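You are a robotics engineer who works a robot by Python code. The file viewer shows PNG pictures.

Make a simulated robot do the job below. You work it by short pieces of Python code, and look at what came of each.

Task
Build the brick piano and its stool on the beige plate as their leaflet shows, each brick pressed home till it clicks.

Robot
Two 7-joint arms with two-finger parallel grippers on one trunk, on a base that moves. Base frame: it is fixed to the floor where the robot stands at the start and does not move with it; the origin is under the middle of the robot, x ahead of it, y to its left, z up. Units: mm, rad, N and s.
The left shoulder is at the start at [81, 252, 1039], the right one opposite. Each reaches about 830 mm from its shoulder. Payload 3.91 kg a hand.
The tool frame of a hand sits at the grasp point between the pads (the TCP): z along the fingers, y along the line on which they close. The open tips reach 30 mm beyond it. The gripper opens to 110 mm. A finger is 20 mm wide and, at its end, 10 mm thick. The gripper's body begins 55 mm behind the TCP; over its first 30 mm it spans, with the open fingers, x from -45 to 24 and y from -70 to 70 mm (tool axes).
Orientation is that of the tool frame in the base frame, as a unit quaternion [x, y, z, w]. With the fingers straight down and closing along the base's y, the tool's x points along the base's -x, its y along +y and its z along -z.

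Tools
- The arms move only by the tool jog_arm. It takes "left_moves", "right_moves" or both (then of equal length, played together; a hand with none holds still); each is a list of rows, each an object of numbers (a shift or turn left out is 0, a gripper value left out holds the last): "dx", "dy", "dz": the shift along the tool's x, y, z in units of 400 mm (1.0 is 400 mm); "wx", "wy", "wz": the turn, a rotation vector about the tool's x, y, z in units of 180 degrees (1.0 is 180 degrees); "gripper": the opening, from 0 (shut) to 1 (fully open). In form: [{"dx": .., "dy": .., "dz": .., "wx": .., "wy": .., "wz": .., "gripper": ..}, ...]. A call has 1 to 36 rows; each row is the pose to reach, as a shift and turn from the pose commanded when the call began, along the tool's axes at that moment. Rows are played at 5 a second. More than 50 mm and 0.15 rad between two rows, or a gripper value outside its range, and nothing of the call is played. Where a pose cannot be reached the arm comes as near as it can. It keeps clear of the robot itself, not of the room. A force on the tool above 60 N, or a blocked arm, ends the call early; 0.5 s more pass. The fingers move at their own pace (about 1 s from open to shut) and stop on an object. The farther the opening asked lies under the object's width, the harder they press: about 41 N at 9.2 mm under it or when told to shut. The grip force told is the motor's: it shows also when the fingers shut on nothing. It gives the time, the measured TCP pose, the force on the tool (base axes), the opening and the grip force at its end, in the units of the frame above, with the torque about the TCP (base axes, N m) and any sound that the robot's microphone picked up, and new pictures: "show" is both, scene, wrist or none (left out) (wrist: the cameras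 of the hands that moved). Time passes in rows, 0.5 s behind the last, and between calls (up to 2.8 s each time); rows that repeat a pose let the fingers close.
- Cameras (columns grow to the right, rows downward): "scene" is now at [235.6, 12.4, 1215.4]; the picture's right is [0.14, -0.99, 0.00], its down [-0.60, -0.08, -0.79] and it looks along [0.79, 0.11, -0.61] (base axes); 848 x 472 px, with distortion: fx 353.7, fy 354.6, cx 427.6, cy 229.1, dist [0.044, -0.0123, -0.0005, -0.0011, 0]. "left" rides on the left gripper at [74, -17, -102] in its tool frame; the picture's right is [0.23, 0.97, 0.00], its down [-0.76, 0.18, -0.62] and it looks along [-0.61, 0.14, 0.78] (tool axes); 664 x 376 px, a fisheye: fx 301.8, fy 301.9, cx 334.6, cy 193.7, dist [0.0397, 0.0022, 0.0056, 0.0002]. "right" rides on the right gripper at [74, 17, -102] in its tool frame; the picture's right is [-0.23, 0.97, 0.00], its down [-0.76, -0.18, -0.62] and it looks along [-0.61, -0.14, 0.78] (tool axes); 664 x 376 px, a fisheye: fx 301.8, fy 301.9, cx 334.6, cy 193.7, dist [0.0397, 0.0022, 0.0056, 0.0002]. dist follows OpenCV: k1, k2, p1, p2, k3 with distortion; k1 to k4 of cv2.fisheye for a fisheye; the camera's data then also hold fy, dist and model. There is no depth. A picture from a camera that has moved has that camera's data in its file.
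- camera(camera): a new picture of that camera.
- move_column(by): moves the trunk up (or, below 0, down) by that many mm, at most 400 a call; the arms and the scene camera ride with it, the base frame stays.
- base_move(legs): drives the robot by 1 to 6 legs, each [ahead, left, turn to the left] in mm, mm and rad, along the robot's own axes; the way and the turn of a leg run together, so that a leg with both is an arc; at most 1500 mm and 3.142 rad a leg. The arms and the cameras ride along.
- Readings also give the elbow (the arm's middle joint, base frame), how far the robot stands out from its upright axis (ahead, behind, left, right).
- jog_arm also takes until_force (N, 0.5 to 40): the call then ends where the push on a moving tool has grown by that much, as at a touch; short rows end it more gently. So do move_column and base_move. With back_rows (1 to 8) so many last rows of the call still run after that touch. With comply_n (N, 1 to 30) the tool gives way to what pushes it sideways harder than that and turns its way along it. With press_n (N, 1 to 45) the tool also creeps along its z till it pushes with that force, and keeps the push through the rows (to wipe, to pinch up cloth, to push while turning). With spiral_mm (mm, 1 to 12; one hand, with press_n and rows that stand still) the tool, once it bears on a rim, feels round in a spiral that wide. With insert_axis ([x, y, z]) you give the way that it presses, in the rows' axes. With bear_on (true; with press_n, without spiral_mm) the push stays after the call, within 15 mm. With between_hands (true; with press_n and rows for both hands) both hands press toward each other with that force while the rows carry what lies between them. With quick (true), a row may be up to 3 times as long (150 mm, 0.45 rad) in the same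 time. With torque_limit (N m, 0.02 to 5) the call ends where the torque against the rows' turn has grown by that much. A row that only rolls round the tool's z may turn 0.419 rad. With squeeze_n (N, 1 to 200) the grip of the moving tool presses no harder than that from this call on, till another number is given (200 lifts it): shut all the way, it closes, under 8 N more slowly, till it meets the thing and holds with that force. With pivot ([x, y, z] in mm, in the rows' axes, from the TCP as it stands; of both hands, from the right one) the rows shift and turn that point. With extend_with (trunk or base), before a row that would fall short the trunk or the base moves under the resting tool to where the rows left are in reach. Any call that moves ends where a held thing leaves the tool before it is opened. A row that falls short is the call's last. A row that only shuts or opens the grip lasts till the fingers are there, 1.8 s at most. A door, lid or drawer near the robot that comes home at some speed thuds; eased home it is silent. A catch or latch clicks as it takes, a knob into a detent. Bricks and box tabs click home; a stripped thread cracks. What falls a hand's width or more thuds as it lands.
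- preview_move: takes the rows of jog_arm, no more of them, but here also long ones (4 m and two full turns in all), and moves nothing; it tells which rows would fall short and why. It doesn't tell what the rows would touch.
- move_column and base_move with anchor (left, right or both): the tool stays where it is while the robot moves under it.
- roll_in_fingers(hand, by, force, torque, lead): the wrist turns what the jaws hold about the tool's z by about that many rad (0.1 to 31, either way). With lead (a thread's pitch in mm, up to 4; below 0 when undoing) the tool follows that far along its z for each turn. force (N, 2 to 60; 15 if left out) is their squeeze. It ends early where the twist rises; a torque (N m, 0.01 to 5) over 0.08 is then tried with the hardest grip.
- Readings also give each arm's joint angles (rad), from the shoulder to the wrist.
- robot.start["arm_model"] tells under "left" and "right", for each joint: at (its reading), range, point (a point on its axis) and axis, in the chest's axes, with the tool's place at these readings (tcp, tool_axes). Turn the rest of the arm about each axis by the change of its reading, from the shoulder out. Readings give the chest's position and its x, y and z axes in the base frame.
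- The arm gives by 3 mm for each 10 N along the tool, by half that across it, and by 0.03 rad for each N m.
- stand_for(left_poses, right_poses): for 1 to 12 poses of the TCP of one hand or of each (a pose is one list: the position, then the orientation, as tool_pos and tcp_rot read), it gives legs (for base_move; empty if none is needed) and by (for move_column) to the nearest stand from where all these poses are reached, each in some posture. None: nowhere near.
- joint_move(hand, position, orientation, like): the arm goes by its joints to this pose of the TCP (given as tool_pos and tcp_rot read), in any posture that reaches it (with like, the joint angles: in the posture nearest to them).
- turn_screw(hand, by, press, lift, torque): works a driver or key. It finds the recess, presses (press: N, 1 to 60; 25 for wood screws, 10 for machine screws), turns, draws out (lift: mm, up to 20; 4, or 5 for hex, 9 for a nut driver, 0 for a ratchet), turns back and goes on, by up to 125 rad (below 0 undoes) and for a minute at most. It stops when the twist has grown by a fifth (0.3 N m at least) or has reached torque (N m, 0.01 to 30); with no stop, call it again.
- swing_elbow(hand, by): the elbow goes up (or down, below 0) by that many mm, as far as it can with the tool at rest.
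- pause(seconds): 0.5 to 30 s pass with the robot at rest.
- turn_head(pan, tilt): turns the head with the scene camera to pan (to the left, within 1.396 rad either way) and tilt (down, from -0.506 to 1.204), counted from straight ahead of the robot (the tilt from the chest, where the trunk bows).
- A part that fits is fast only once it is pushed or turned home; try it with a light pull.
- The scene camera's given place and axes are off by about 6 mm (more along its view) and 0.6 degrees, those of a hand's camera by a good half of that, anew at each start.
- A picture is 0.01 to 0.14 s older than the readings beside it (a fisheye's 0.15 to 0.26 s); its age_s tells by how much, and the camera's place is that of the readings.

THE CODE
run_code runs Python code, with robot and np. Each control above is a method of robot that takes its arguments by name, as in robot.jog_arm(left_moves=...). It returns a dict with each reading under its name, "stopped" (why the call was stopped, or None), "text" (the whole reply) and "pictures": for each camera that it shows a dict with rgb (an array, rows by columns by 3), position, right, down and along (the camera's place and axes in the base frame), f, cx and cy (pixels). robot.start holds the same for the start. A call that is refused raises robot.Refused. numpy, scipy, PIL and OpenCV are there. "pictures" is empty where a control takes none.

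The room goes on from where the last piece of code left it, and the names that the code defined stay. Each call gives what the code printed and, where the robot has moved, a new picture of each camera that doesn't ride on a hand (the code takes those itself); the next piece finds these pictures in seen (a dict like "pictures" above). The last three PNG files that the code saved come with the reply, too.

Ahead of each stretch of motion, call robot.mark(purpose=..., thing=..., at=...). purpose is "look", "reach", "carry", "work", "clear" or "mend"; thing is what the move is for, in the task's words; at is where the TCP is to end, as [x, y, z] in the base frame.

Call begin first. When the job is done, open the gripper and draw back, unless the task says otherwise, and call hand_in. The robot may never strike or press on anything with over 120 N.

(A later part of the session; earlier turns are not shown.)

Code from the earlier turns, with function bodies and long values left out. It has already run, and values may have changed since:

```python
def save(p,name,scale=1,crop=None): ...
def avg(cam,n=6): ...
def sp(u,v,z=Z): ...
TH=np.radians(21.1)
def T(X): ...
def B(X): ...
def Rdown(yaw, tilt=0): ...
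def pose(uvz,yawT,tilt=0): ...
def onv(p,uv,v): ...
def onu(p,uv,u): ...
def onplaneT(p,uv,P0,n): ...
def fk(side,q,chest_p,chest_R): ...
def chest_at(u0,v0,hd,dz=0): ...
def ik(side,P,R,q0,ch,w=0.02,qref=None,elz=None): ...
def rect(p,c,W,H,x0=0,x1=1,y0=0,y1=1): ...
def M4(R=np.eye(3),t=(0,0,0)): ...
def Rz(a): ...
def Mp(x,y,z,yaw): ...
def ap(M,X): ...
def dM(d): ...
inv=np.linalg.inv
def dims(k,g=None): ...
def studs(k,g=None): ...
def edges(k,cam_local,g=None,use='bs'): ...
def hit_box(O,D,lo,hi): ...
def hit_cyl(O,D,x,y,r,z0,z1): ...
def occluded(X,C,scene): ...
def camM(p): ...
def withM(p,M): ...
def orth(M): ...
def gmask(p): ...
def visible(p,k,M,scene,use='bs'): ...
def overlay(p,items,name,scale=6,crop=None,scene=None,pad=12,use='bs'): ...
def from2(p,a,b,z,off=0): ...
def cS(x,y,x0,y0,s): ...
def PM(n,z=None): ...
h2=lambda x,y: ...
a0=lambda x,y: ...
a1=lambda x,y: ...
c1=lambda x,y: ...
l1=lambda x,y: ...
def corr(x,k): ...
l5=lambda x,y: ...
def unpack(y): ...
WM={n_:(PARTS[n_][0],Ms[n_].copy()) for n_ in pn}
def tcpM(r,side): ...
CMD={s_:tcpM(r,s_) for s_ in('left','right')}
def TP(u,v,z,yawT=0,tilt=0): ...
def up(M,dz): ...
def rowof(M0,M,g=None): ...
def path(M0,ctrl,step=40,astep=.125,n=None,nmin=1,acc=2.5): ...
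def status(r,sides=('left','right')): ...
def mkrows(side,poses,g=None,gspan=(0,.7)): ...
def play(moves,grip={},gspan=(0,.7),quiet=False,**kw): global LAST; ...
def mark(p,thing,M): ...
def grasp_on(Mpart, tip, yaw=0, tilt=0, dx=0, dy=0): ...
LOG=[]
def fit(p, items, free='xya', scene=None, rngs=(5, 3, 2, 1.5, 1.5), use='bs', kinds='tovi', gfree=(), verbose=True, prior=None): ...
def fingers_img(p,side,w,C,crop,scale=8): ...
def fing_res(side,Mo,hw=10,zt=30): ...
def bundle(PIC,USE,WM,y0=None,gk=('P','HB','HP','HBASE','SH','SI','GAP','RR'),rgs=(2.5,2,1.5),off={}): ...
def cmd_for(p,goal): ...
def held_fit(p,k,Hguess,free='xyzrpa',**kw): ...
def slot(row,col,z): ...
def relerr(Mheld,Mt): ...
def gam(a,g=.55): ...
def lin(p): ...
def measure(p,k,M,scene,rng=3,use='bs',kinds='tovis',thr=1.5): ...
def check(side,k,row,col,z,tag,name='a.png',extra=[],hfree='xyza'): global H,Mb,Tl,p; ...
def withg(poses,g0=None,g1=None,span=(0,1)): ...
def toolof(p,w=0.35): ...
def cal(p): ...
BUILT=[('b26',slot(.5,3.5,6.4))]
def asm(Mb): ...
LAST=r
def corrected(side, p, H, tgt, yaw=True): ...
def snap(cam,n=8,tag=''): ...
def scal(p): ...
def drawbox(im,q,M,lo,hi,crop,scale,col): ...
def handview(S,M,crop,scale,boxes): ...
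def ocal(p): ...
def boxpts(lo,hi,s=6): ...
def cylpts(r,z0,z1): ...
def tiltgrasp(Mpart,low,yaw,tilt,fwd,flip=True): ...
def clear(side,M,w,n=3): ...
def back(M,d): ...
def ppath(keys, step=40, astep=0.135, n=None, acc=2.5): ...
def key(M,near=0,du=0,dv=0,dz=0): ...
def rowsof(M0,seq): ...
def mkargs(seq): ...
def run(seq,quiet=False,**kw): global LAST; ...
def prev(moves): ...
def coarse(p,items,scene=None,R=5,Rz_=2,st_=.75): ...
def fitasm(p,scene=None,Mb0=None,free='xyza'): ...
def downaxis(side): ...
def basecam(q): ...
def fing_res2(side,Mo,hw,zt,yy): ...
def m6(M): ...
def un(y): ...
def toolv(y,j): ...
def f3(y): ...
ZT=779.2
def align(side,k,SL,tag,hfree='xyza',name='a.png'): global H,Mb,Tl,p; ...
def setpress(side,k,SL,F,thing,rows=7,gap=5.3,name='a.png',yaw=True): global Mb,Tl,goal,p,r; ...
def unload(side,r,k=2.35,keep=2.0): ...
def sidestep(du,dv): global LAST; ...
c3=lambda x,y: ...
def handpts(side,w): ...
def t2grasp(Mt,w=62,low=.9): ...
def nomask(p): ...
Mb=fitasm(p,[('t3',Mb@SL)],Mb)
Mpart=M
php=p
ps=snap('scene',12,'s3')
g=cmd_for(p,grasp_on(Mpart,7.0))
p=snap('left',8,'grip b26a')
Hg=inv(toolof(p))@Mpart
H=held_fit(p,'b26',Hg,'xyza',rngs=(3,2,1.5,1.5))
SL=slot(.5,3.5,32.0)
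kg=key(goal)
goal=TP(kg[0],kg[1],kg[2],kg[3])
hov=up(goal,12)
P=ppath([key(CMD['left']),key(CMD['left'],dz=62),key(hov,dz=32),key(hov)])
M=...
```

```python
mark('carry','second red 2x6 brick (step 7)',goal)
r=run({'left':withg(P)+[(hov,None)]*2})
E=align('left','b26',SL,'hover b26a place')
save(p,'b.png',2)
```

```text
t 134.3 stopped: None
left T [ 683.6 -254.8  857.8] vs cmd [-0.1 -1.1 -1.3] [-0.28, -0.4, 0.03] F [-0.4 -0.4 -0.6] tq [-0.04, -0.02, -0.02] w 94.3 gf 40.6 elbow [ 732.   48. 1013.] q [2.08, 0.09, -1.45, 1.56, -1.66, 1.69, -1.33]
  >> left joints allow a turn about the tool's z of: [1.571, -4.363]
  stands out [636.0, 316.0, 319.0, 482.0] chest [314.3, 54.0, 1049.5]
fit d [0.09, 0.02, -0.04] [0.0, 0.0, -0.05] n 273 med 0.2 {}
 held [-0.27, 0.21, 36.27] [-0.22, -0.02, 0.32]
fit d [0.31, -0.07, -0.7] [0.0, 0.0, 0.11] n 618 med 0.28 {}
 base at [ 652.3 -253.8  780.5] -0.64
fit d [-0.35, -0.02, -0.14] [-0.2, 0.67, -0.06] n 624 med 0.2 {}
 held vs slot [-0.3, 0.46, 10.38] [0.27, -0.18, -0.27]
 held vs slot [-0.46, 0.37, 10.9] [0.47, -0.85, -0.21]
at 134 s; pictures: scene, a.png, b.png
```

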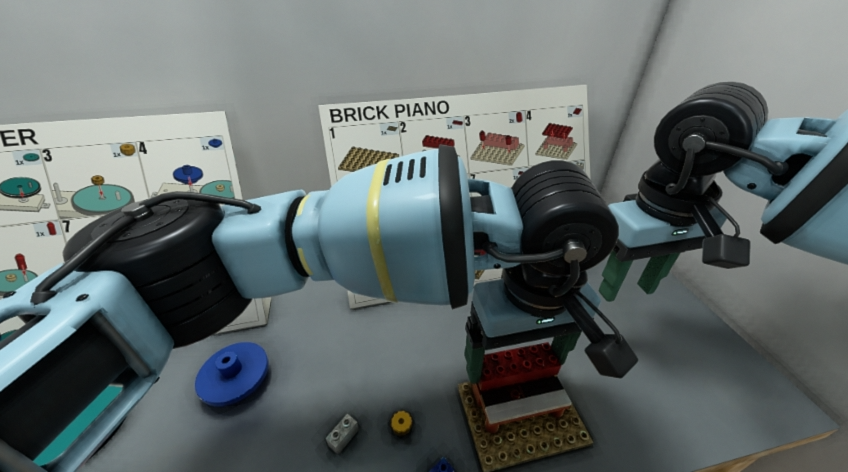

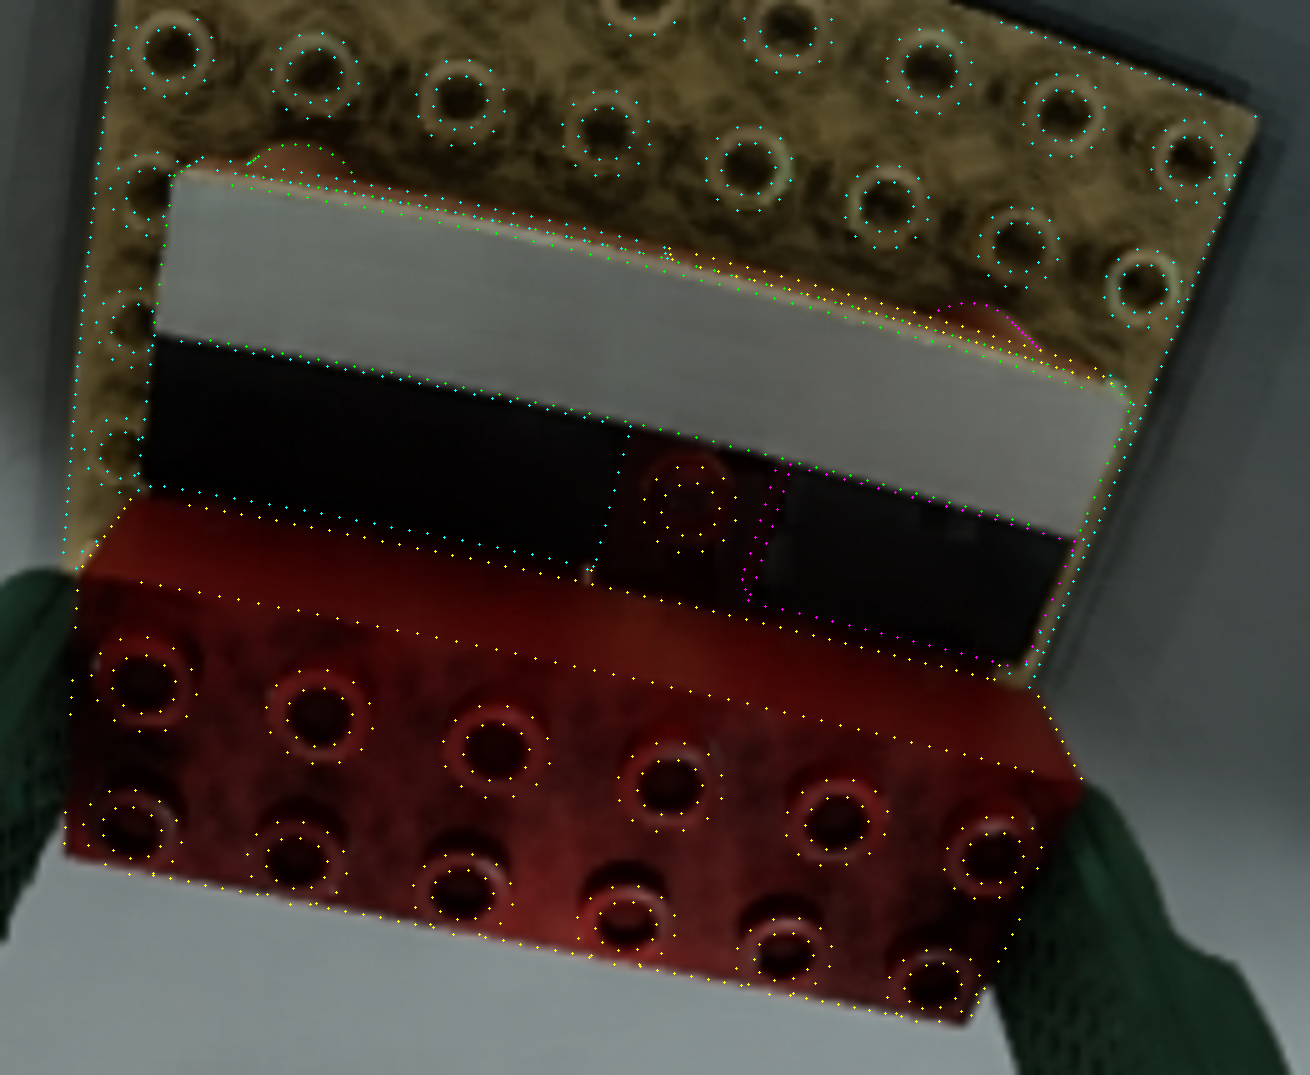

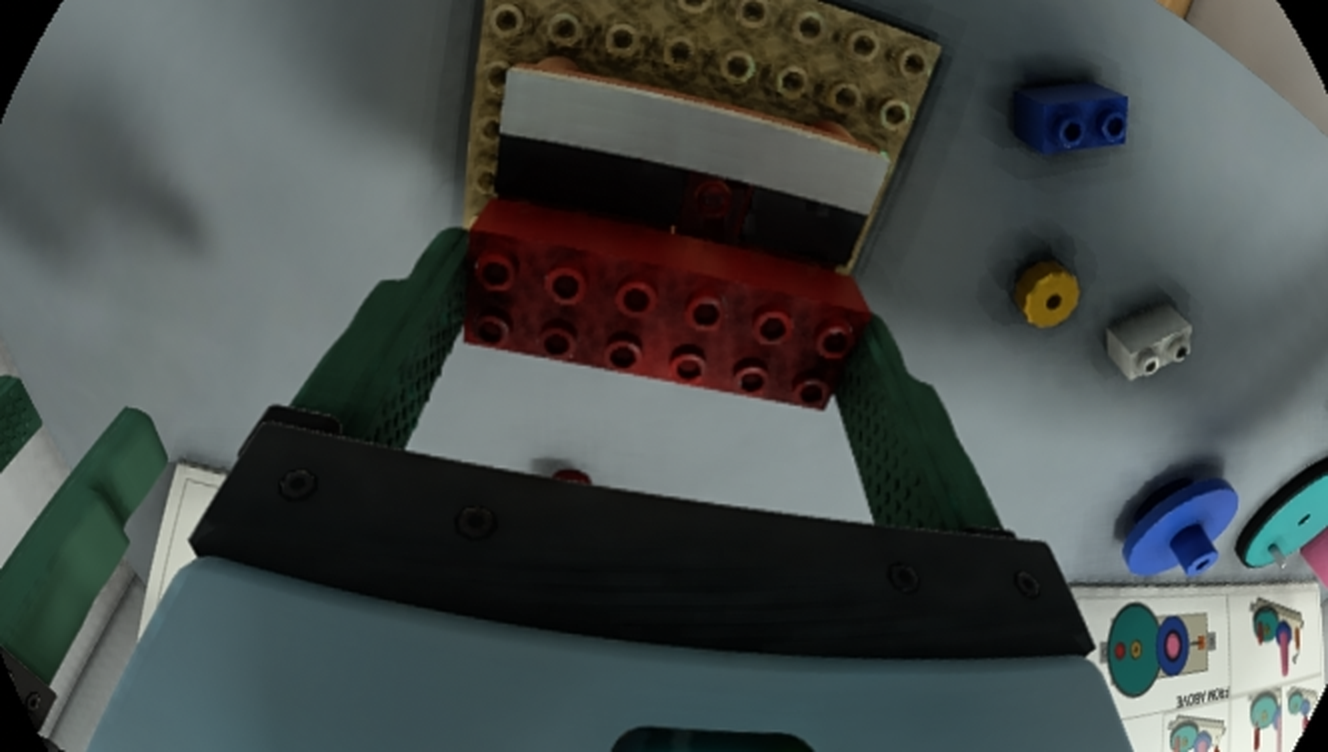

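```python
goal=corrected('left',p,H,Mb@SL@M4(t=(.5,0.05,0)))
mark('carry','second red 2x6 brick (step 7)',goal)
r=run({'left':withg(path(CMD['left'],[up(goal,8.5),up(goal,5.0)],n=3))+[(up(goal,5.0),None)]})
E=align('left','b26',SL,'b26a low')
```

```text
t 135.2 stopped: None
left T [ 683.2 -254.6  853.5] vs cmd [-1.2 -0.5 -0.2] [-0.28, -0.4, 0.3] F [ 0.6  0.6 -0.1] tq [-0.02, -0.03, 0.03] w 94.3 gf 41.2 elbow [ 730.   47. 1012.] q [2.07, 0.09, -1.45, 1.56, -1.67, 1.68, -1.33]
  >> left joints allow a turn about the tool's z of: [1.571, -4.363]
  stands out [636.0, 316.0, 319.0, 482.0] chest [314.3, 54.0, 1049.5]
fit d [-0.14, -0.02, 0.15] [0.0, 0.0, -0.0] n 267 med 0.23 {}
 held [-0.13, 0.18, 36.12] [-0.22, -0.02, 0.33]
fit d [0.38, 0.17, -0.86] [0.0, 0.0, 0.34] n 648 med 0.26 {}
 base at [ 652.1 -254.2  780.3] -0.41
fit d [-0.27, -0.05, -0.15] [-0.16, 0.54, -0.07] n 654 med 0.22 {}
 held vs slot [0.48, 0.23, 5.3] [0.29, -0.17, -0.35]
 held vs slot [0.39, 0.21, 5.76] [0.46, -0.71, -0.28]
at 135 s; pictures: scene, a.png
```

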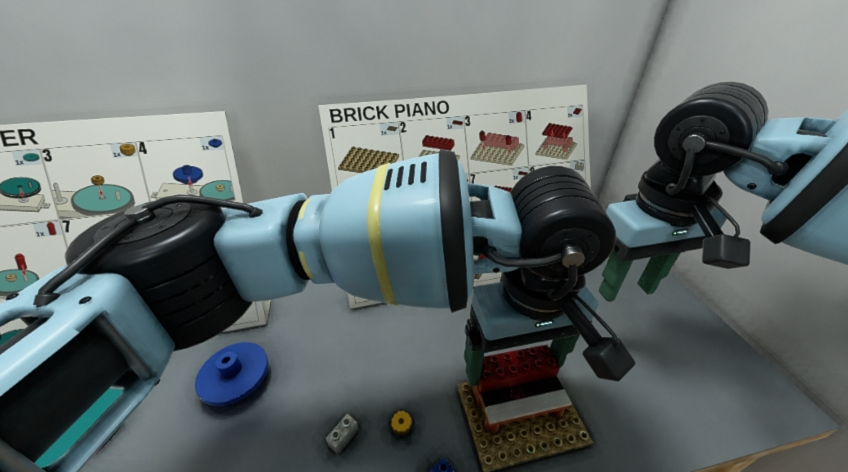

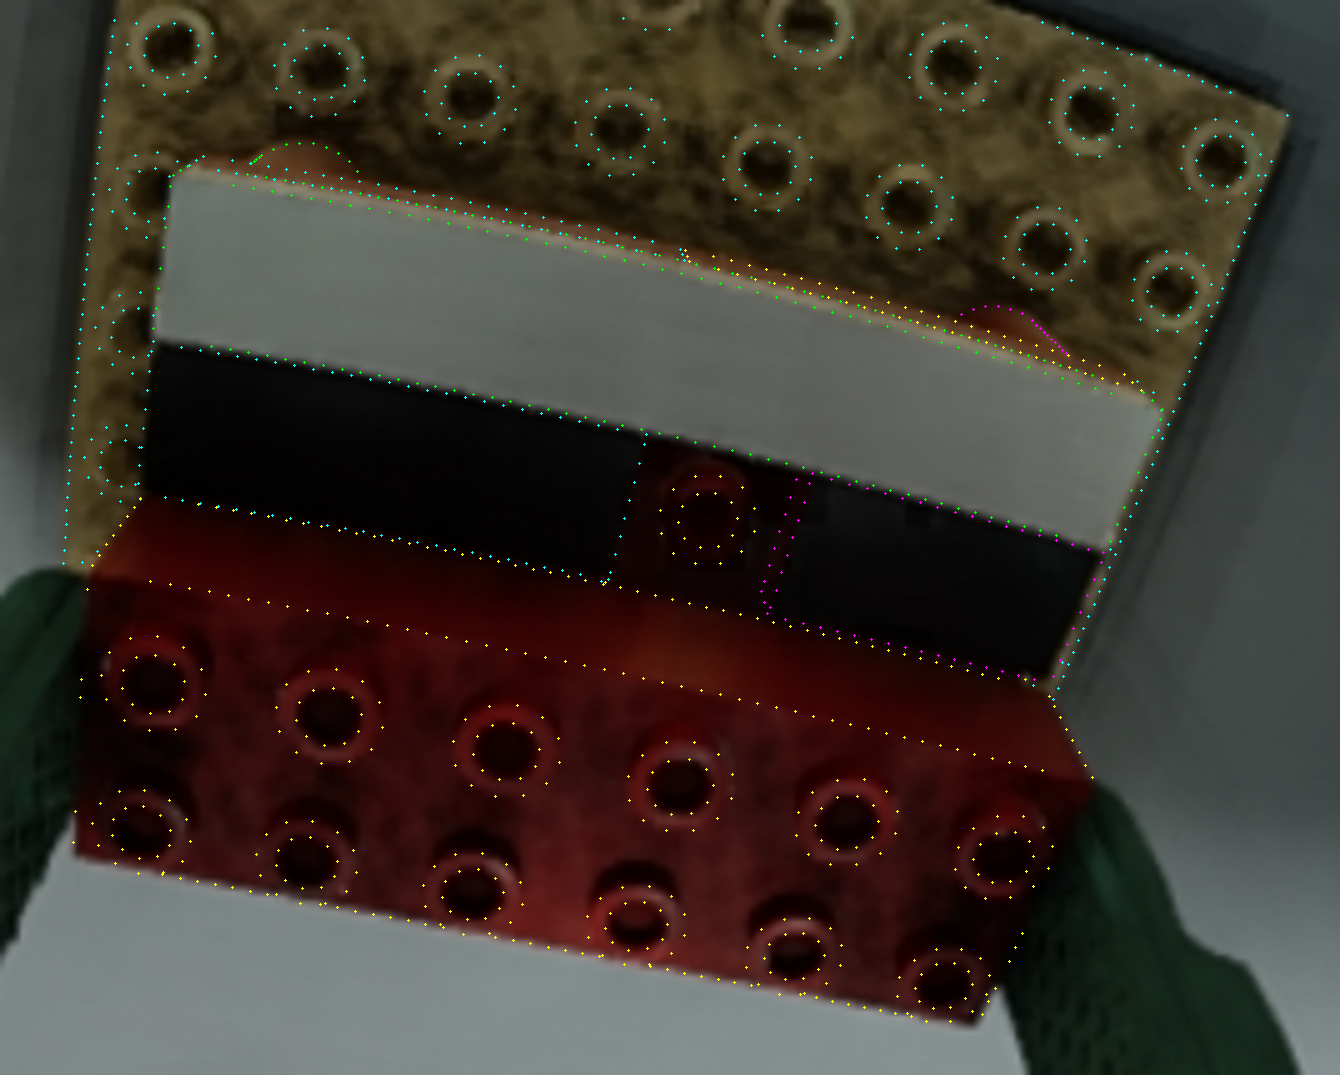

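```python
goal=corrected('left',p,H,Mb@SL@M4(t=(.2,0,0)))
cur=up(goal,CMD['left'][2,3]-goal[2,3])
mark('work','second red 2x6 brick (step 7)',goal)
r=run({'left':[(cur,None)]*9},press_n=42,insert_axis=downaxis('left'))
CMD['left']=goal.copy()
p=snap('left',8,'pressed b26a');Tl=toolof(p)
H2=held_fit(p,'b26',H,'xyza',rngs=(2.5,2,1.5,1.5));sc=[('b26',Tl@H2)]
Mb=fitasm(p,sc,Mb);E=relerr(Tl@H2,Mb@SL);overlay(cal(p),asm(Mb)+sc,'a.png',6)
M6=fit(cal(p),sc,'xyzrpa',rngs=(2,1.5,1.5));Mb6=fit(cal(p),asm(Mb),'xyzrpa',scene=sc,rngs=(2,1.5,1.5));relerr(M6,Mb6@SL)
```

```text
t 137.3 stopped: None
left T [ 684.1 -253.3  846.9] vs cmd [-0.1  1.1 -6.8] [0.01, -0.7, 0.29] F [ 0.3  5.6 42.7] tq [0.27, 0.15, -0.01] w 94.3 gf 40.8 elbow [ 727.   48. 1008.] q [2.06, 0.09, -1.46, 1.55, -1.68, 1.67, -1.33]
  >> left joints allow a turn about the tool's z of: [1.571, -4.363]
  >> heard: click
  stands out [633.0, 317.0, 320.0, 482.0] chest [311.5, 55.6, 1049.5]
fit d [0.18, 0.04, 0.11] [0.0, 0.0, 0.13] n 233 med 0.22 {}
 held [-0.31, 0.22, 36.01] [-0.22, -0.02, 0.2]
fit d [0.27, 0.24, 0.87] [0.0, 0.0, 0.05] n 650 med 0.31 {}
 base at [ 652.  -253.6  781.2] -0.37
 held vs slot [0.44, -0.05, -0.68] [0.19, -0.25, 0.14]
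fit d [-0.15, -0.04, 0.07] [-0.12, 0.38, -0.05] n 236 med 0.21 {}
fit d [-0.45, -0.04, -0.25] [-0.05, 0.91, 0.01] n 649 med 0.24 {}
 held vs slot [0.23, -0.08, 0.15] [0.12, -0.79, 0.08]
at 137 s; pictures: scene, a.png
```

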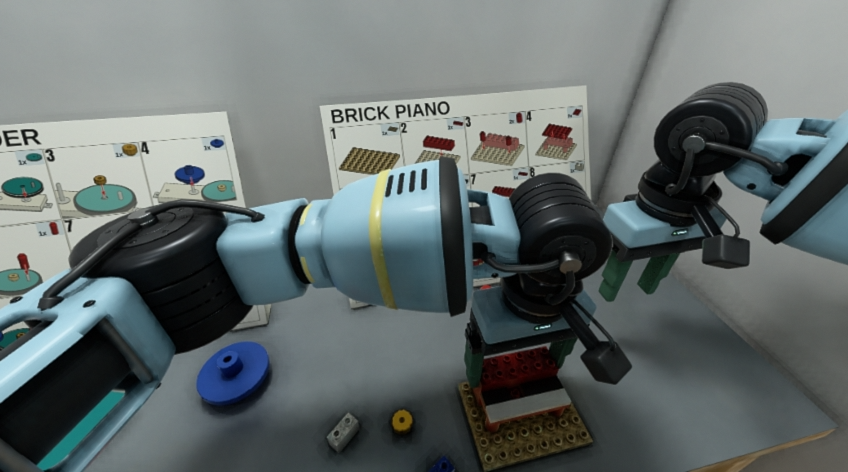

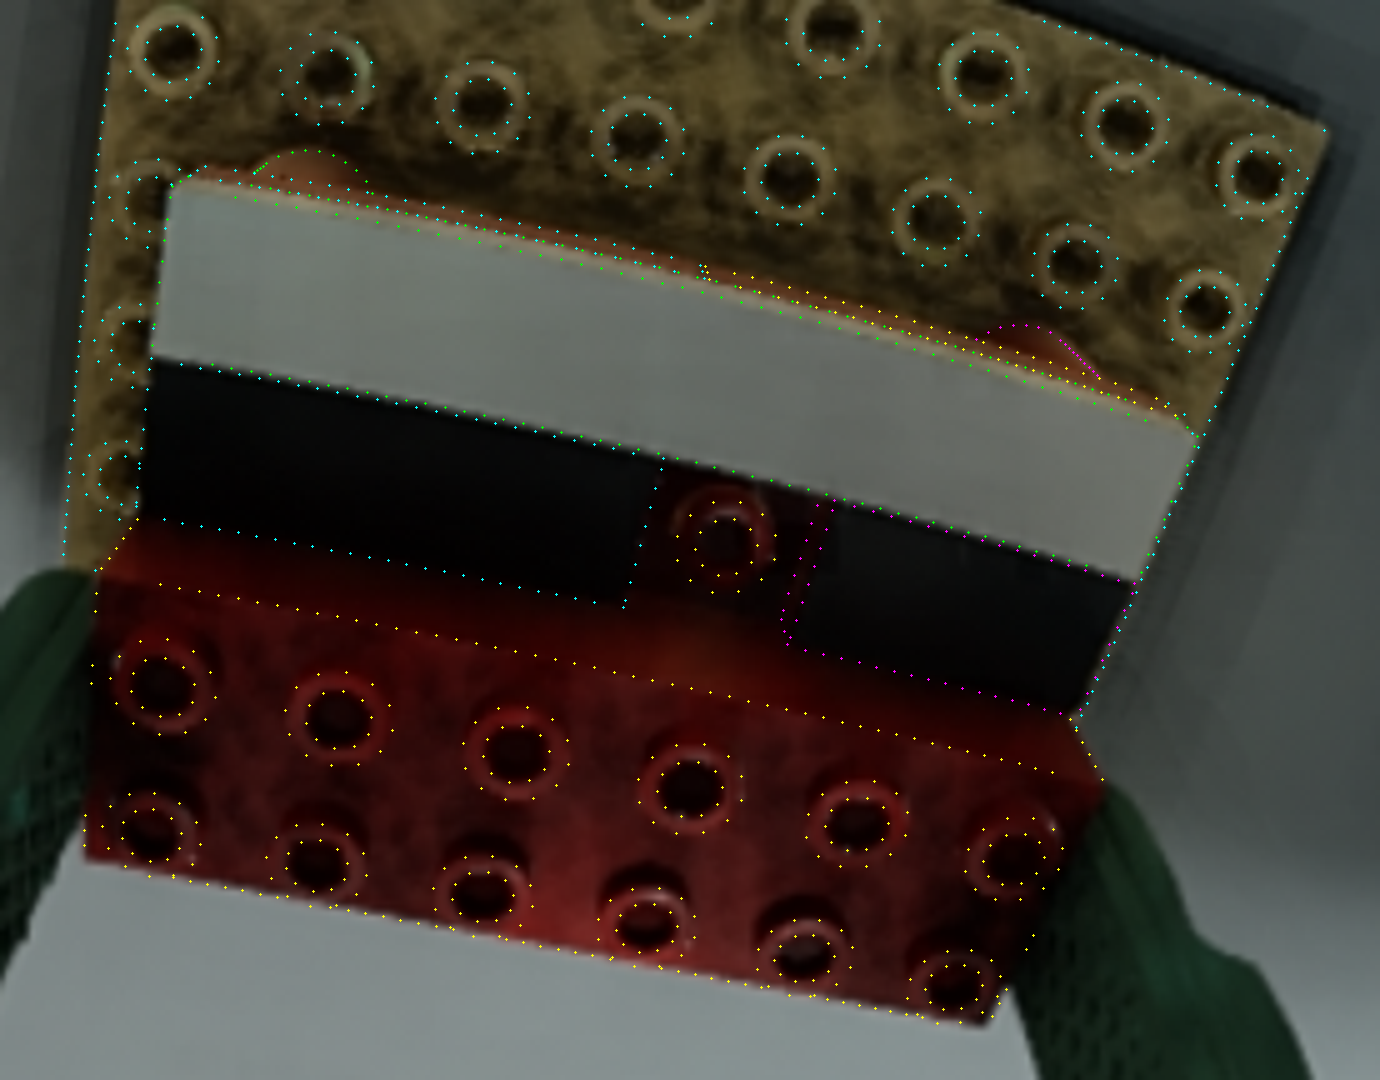

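```python
BUILT.append(('b26',SL))
WM['base']=('base',Mp(*B([652.1,-253.9,0])[:2],ZT,TH+np.radians(-.45)))
ph=[q for q in LOG if q['tag']=='b26a low'][-1];pc=cal(ph)
for nm in('white','blue'):
    M=coarse(pc,[WM[nm]],R=5,Rz_=0);M=fit(pc,[('b12',M)],'xya',rngs=(2.5,2,1.5,1.5))
    print(nm,T(M[:3,3]),np.degrees(np.arctan2(M[1,0],M[0,0])-TH).round(1));overlay(pc,[('b12',M)],nm+'.png',10)
Mpart=WM['white'][1]
g=grasp_on(Mpart,8.5);hov=up(g,28)
st=up(goal,24)
P=[up(goal,9),st]+ppath([key(st),key(st,dz=22),key(hov,dz=52),key(hov)])
sv=CMD['left'].copy();prev({'left':P})
for M in P: print(np.round(key(M)[:4],1),clear('left',M,110,2))
print(clear('left',g,50))
```

```text
fit d [0.36, 0.3, 0.0] [0.0, 0.0, 0.78] n 96 med 0.26 {}
white [674.6 -44.5 778.8] 41.2
fit d [0.28, 0.19, 0.0] [0.0, 0.0, 0.65] n 110 med 0.17 {}
blue [ 608.3 -139.3  778.8] 27.4
11 rows; every row is in reach
[ 684.2 -254.3  857.4    0.1] [('fing-yel', 66.3), ('fing-peg', 113.5)]
[ 684.2 -254.3  872.4    0.1] [('fing-yel', 74.5), ('fing-peg', 114.8)]
[ 683.8 -246.6  882.9    1.6] [('fing-yel', 76.2), ('fing-peg', 113.5)]
[ 682.7 -220.5  890.9    6.7] [('fing-yel', 69.4), ('fing-peg', 107.9)]
[ 681.1 -186.5  894.6   13.3] [('fing-yel', 68.4), ('fing-peg', 105.0)]
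[ 679.6 -152.6  895.8   19.9] [('fing-yel', 69.8), ('fing-peg', 113.2)]
[ 678.  -118.6  894.8   26.6] [('fing-yel', 77.4), ('fing-peg', 131.3)]
[676.5 -85.  888.5  33.1] [('fing-yel', 65.5), ('fing-bgear', 127.0)]
[675.2 -56.2 870.8  38.8] [('fing-yel', 48.8), ('fing-bgear', 111.1)]
[674.9 -48.2 852.1  40.3] [('fing-yel', 35.8), ('fing-bgear', 104.5)]
[674.8 -47.7 845.3  40.4] [('fing-yel', 31.5), ('fing-bgear', 103.6)]
[('fing-yel', 27.3), ('body-yel', 76.8), ('body-table', 93.1)]
at 137 s; pictures: scene, white.png, blue.png
```

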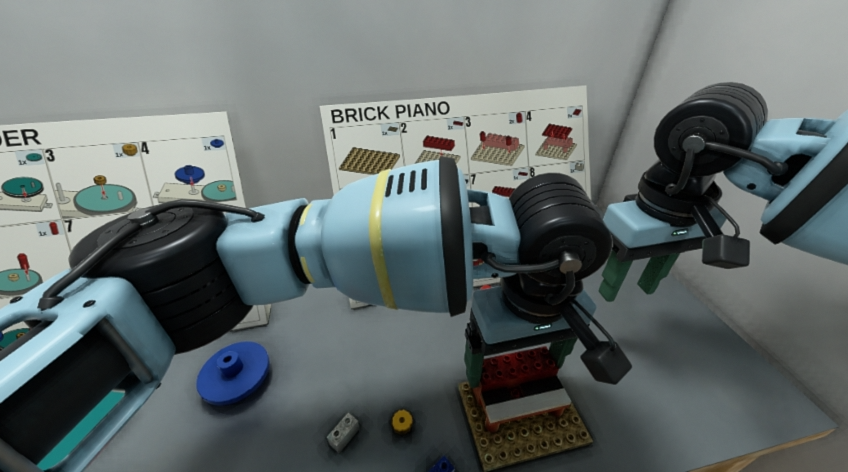

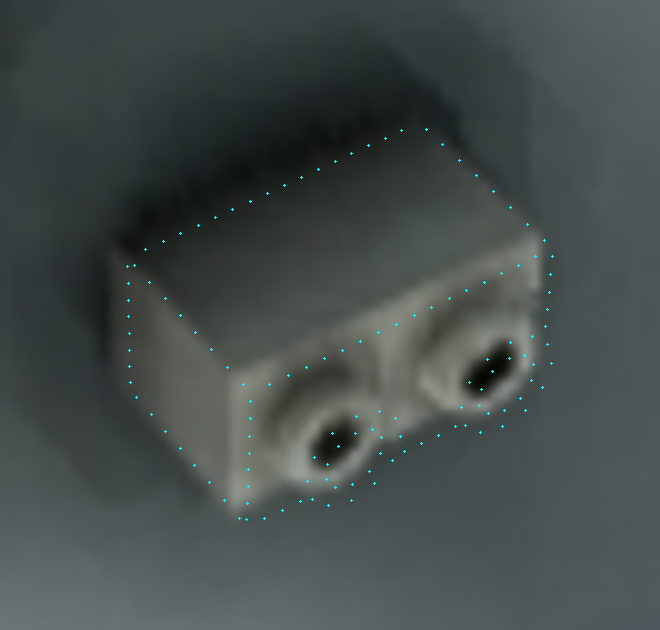

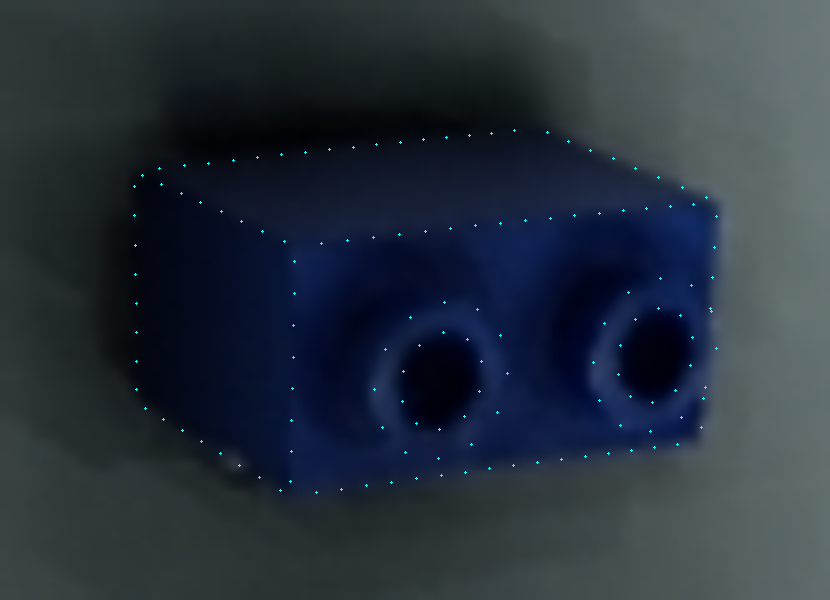

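```python
U=unload('left',LAST,k=2.2,keep=2)
mark('clear','second red 2x6 brick (step 7)',st)
r=run({'left':[(U,None),(U,1.0)]})
P=[up(goal,8),st]+ppath([key(st),key(st,dz=22),key(hov,dz=52),key(hov)])
mark('reach','white 1x2 brick (step 8)',g)
r=run({'left':withg(P,1.0,.46,(.3,.85))+[(hov,None)]*2})
p=snap('left',8,'hover white');pc=cal(p)
M=coarse(pc,[('b12',Mpart)],R=5,Rz_=0);M=fit(pc,[('b12',M)],'xya',rngs=(3,2,1.5,1.5))
print(T(M[:3,3]),np.degrees(np.arctan2(M[1,0],M[0,0])-TH))
M2=fit(pc,[('b12',M)],'xyza',rngs=(2,1.5,1.5));print(T(M2[:3,3]),np.degrees(np.arctan2(M2[1,0],M2[0,0])-TH))
overlay(pc,[('b12',M2)],'a.png',10);save(p,'b.png',2)
```

```text
t 138.1 stopped: None
left T [ 683.3 -253.6  845.8] vs cmd [-0.9  0.7 -1.7] [-0.07, -0.25, -0.27] F [-1.1 -0.2  0.4] tq [-0.02, 0.0, 0.03] w 110.1 gf 0.1 elbow [ 727.   52. 1008.] q [2.06, 0.09, -1.46, 1.56, -1.68, 1.67, -1.32]
  >> left joints allow a turn about the tool's z of: [1.571, -4.363]
  stands out [635.0, 316.0, 319.0, 482.0] chest [312.2, 55.4, 1049.7]
t 140.8 stopped: None
left T [673.5 -48.4 842.8] vs cmd [-1.3 -0.7 -2.5] [0.12, -0.2, -0.07] F [-0.  -0.6 -0.8] tq [-0.02, 0.01, 0.0] w 50.5 gf 0.0 elbow [ 740.  253. 1010.] q [2.04, 0.71, -1.45, 2.24, -1.62, 1.66, -0.55]
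  >> left joints allow a turn about the tool's z of: [2.443, -3.491]
  stands out [636.0, 316.0, 513.0, 483.0] chest [312.3, 53.7, 1049.5]
fit d [0.05, 0.13, 0.0] [0.0, 0.0, 0.24] n 119 med 0.3 {}
[676.1 -47.  778.8] 40.65822697253138
fit d [-1.07, -0.13, 2.28] [0.0, 0.0, -0.06] n 120 med 0.22 {}
[675.4 -47.8 781.1] 40.594518734779356
at 141 s; pictures: scene, a.png, b.png
```

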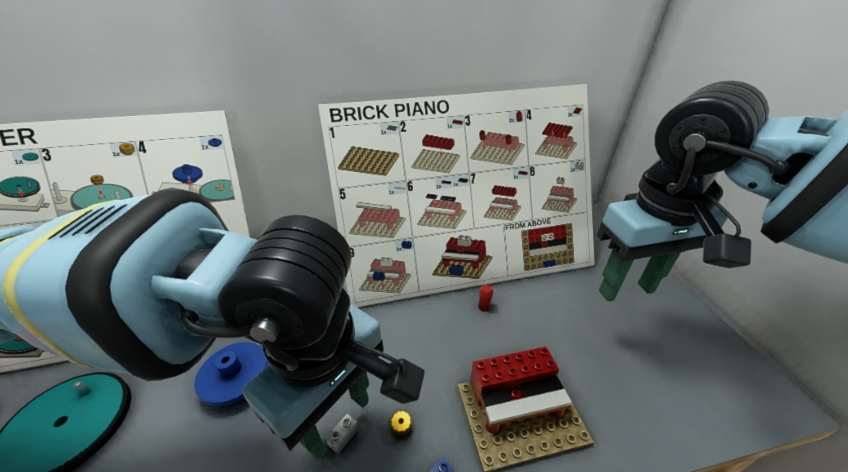

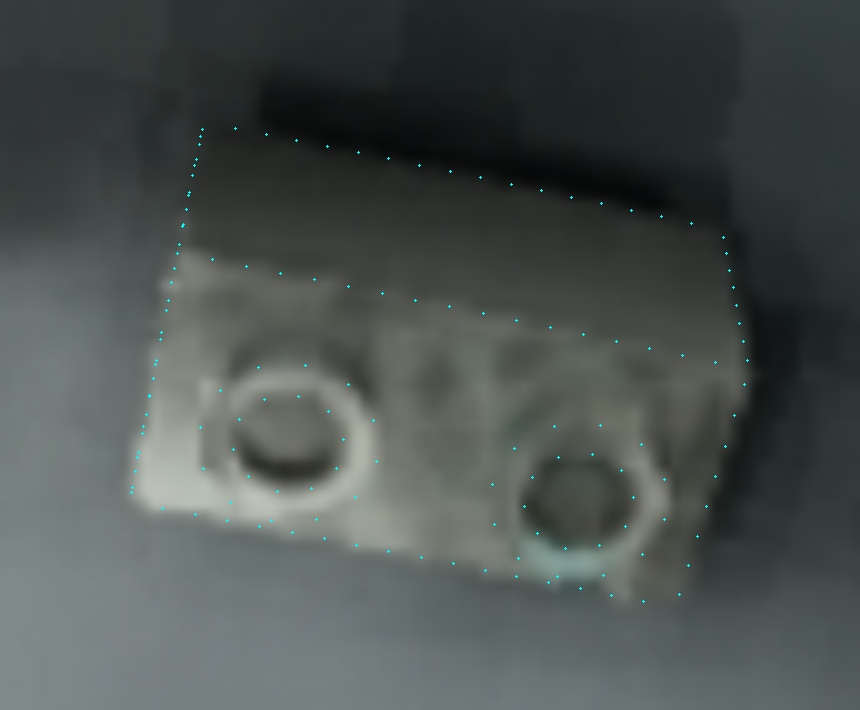

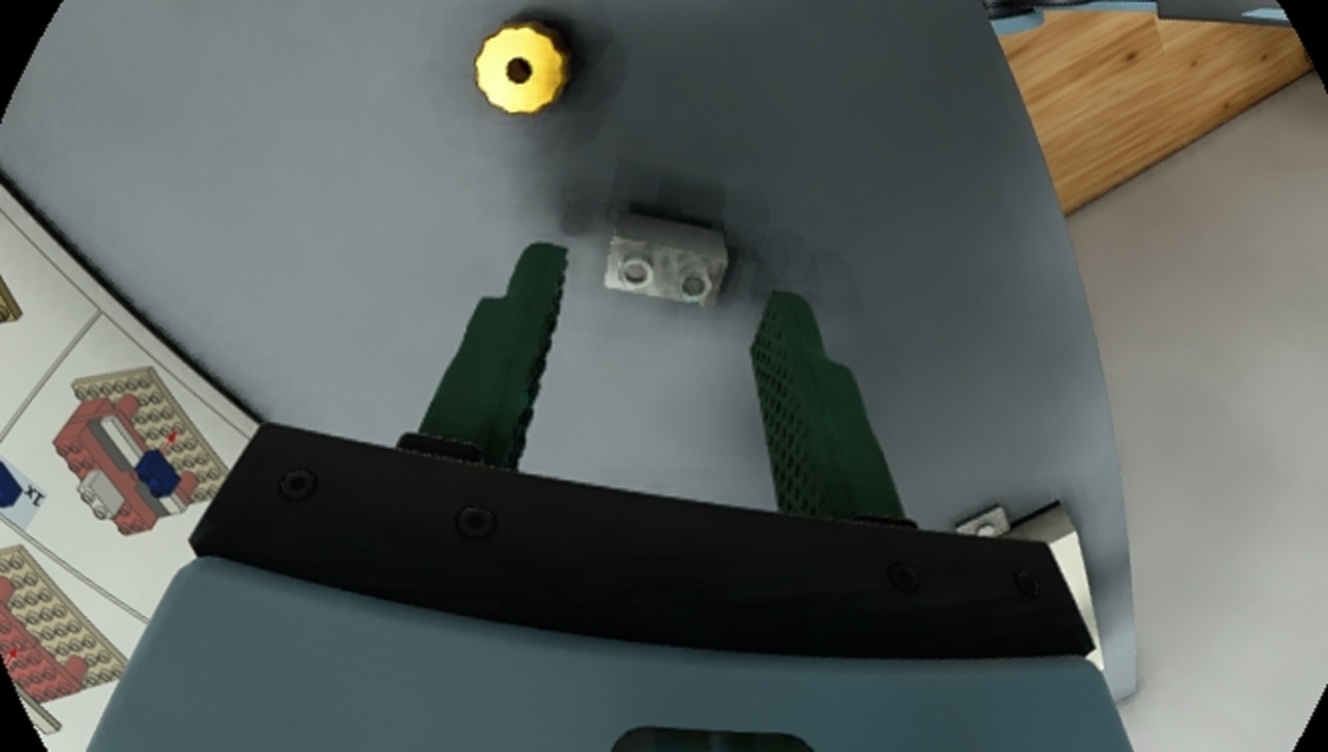

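```python
CMD['left']=up(CMD['left'],-1.5);p['cmd']['left']=CMD['left'].copy()
p.pop('_m',None);pc=cal(p)
M0=M2.copy();M0[2,3]=780.3
M=fit(pc,[('b12',M0)],'xya',rngs=(2.5,2,1.5,1.5));print(T(M[:3,3]),np.degrees(np.arctan2(M[1,0],M[0,0])-TH))
Mpart=M;WM['white']=('b12',M)
g=cmd_for(p,grasp_on(Mpart,8.3));kg=key(g);g=TP(*kg[:4]);print(np.round(kg,1))
mark('reach','white 1x2 brick (step 8)',g)
r=run({'left':withg(path(CMD['left'],[up(g,14),g],n=3))+[(g,None),(g,0)]})
p=snap('left',8,'grip white')
Hg=inv(toolof(p))@Mpart;print(Hg[:3,3].round(2))
H=held_fit(p,'b12',Hg,'xya',rngs=(3,2,1.5,1.5));H6=held_fit(p,'b12',H,'xyza',rngs=(2,1.5,1.5))
overlay(cal(p),[('b12',toolof(p)@H)],'a.png',10)
```

```text
fit d [-0.1, -0.02, 0.0] [0.0, 0.0, -0.01] n 118 med 0.24 {}
[675.3 -47.9 780.3] 40.58070010912707
[674.6 -47.6 818.7  40.6 152.7   0.1]
t 142.3 stopped: None
left T [675.5 -47.  817.9] vs cmd [ 0.8  0.6 -0.8] [0.06, -0.1, -0.14] F [-0.2 -0.   0.8] tq [0.01, 0.03, -0.01] w 30.3 gf 41.0 elbow [738. 253. 998.] q [2.02, 0.72, -1.51, 2.24, -1.67, 1.61, -0.55]
  >> left joints allow a turn about the tool's z of: [2.443, -3.491]
  stands out [636.0, 316.0, 513.0, 483.0] chest [313.7, 53.4, 1045.5]
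[ 0.2 -0.9 38.6]
fit d [-0.7, 0.86, 0.0] [0.0, 0.0, -0.34] n 76 med 0.23 {}
 held [0.93, -0.03, 38.63] [-0.03, 0.04, 0.44]
fit d [0.51, 0.13, -0.91] [0.0, 0.0, 0.12] n 79 med 0.21 {}
 held [0.41, 0.09, 39.55] [-0.03, 0.04, 0.32]
at 142 s; pictures: scene, a.png
```

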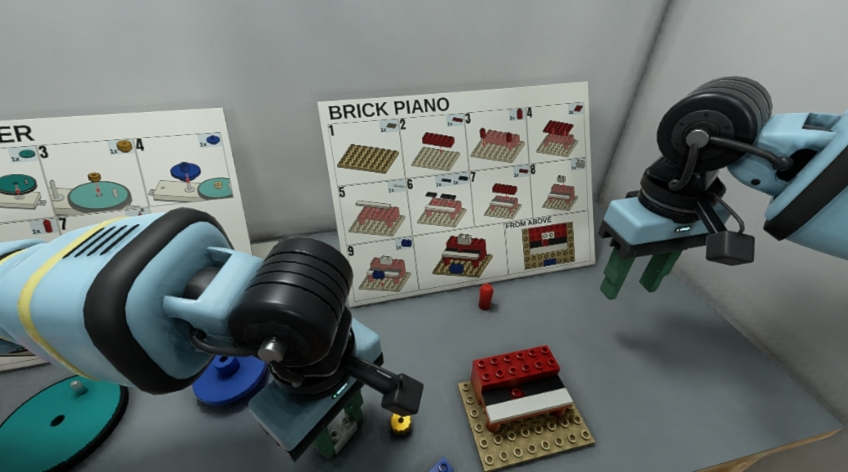

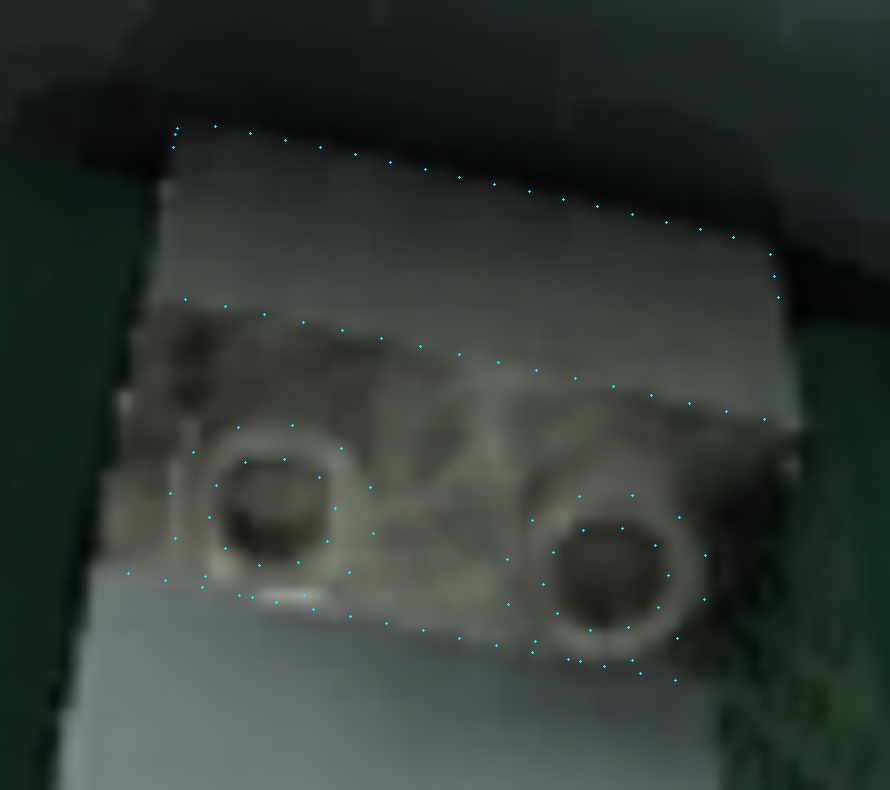

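```python
SL=slot(1,3.5,51.2)
Mbz=WM['base'][1].copy();Mbz[2,3]=780.0
goal=cmd_for(p,Mbz@SL@inv(H));kg=key(goal);goal=TP(*kg[:4]);hov=up(goal,12)
P=ppath([key(CMD['left']),key(CMD['left'],dz=92),key(hov,dz=28),key(hov)])
prev({'left':P})
for M in P: 
    Mh=M@H;print(np.round(key(M)[:4],1),'bottom h',round(Mh[2,3]-ZT,1),clear('left',M,32,2))
mark('carry','white 1x2 brick (step 8)',goal)
ok=all((M@H)[2,3]-ZT>61.5 for M in P if key(M)[1]<-165);print(ok)
if ok:
    r=run({'left':withg(P)+[(hov,None)]*2})
    E=align('left','b12',SL,'hover white place',hfree='xya')
    save(p,'b.png',2)
```

```text
9 rows; every row is in reach
[674.6 -48.4 834.3  40.4] bottom h 16.5 [('fing-yel', 31.6), ('body-yel', 93.7)]
[674.7 -56.4 864.5  38.9] bottom h 46.6 [('fing-yel', 44.4), ('fing-bgear', 110.4)]
[674.9 -81.5 893.7  33.9] bottom h 75.9 [('fing-yel', 67.5), ('fing-bgear', 135.9)]
[ 675.3 -117.9  907.5   26.8] bottom h 89.7 [('fing-yel', 81.3), ('body-yel', 166.3)]
[ 675.6 -156.4  910.1   19.2] bottom h 92.3 [('fing-yel', 83.9), ('fing-peg', 149.0)]
[ 676.  -194.8  908.3   11.7] bottom h 90.5 [('fing-yel', 90.3), ('fing-peg', 131.4)]
[ 676.3 -233.1  901.5    4.1] bottom h 83.6 [('fing-yel', 107.1), ('fing-peg', 122.3)]
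[ 676.5 -252.5  889.1    0.3] bottom h 71.2 [('fing-yel', 114.4), ('fing-peg', 119.3)]
[ 676.6 -254.6  881.6   -0.1] bottom h 63.8 [('fing-yel', 112.3), ('fing-peg', 117.5)]
True
t 144.6 stopped: None
left T [ 677.  -254.8  880.5] vs cmd [ 0.4 -0.2 -1.1] [0.15, -0.2, -0.07] F [ 0.1  1.  -0.3] tq [0.0, -0.03, 0.02] w 30.2 gf 41.1 elbow [ 726.   45. 1038.] q [2.13, 0.09, -1.45, 1.57, -1.6, 1.68, -1.3]
  >> left joints allow a turn about the tool's z of: [1.571, -4.363]
  stands out [636.0, 315.0, 319.0, 482.0] chest [314.5, 54.3, 1053.1]
fit d [-0.09, 0.05, 0.0] [0.0, 0.0, 0.17] n 79 med 0.15 {}
 held [1.01, 0.02, 38.63] [-0.03, 0.04, 0.27]
fit d [0.5, -0.31, -0.68] [0.0, 0.0, 0.14] n 828 med 0.25 {}
 base at [ 652.5 -253.1  780.5] -0.31
fit d [-0.24, -0.01, -0.13] [-0.07, 0.54, -0.04] n 829 med 0.19 {}
 held vs slot [-0.82, -1.24, 11.21] [0.03, -0.04, -0.08]
 held vs slot [-1.18, -1.3, 11.55] [0.11, -0.58, -0.04]
at 145 s; pictures: scene, a.png, b.png
```

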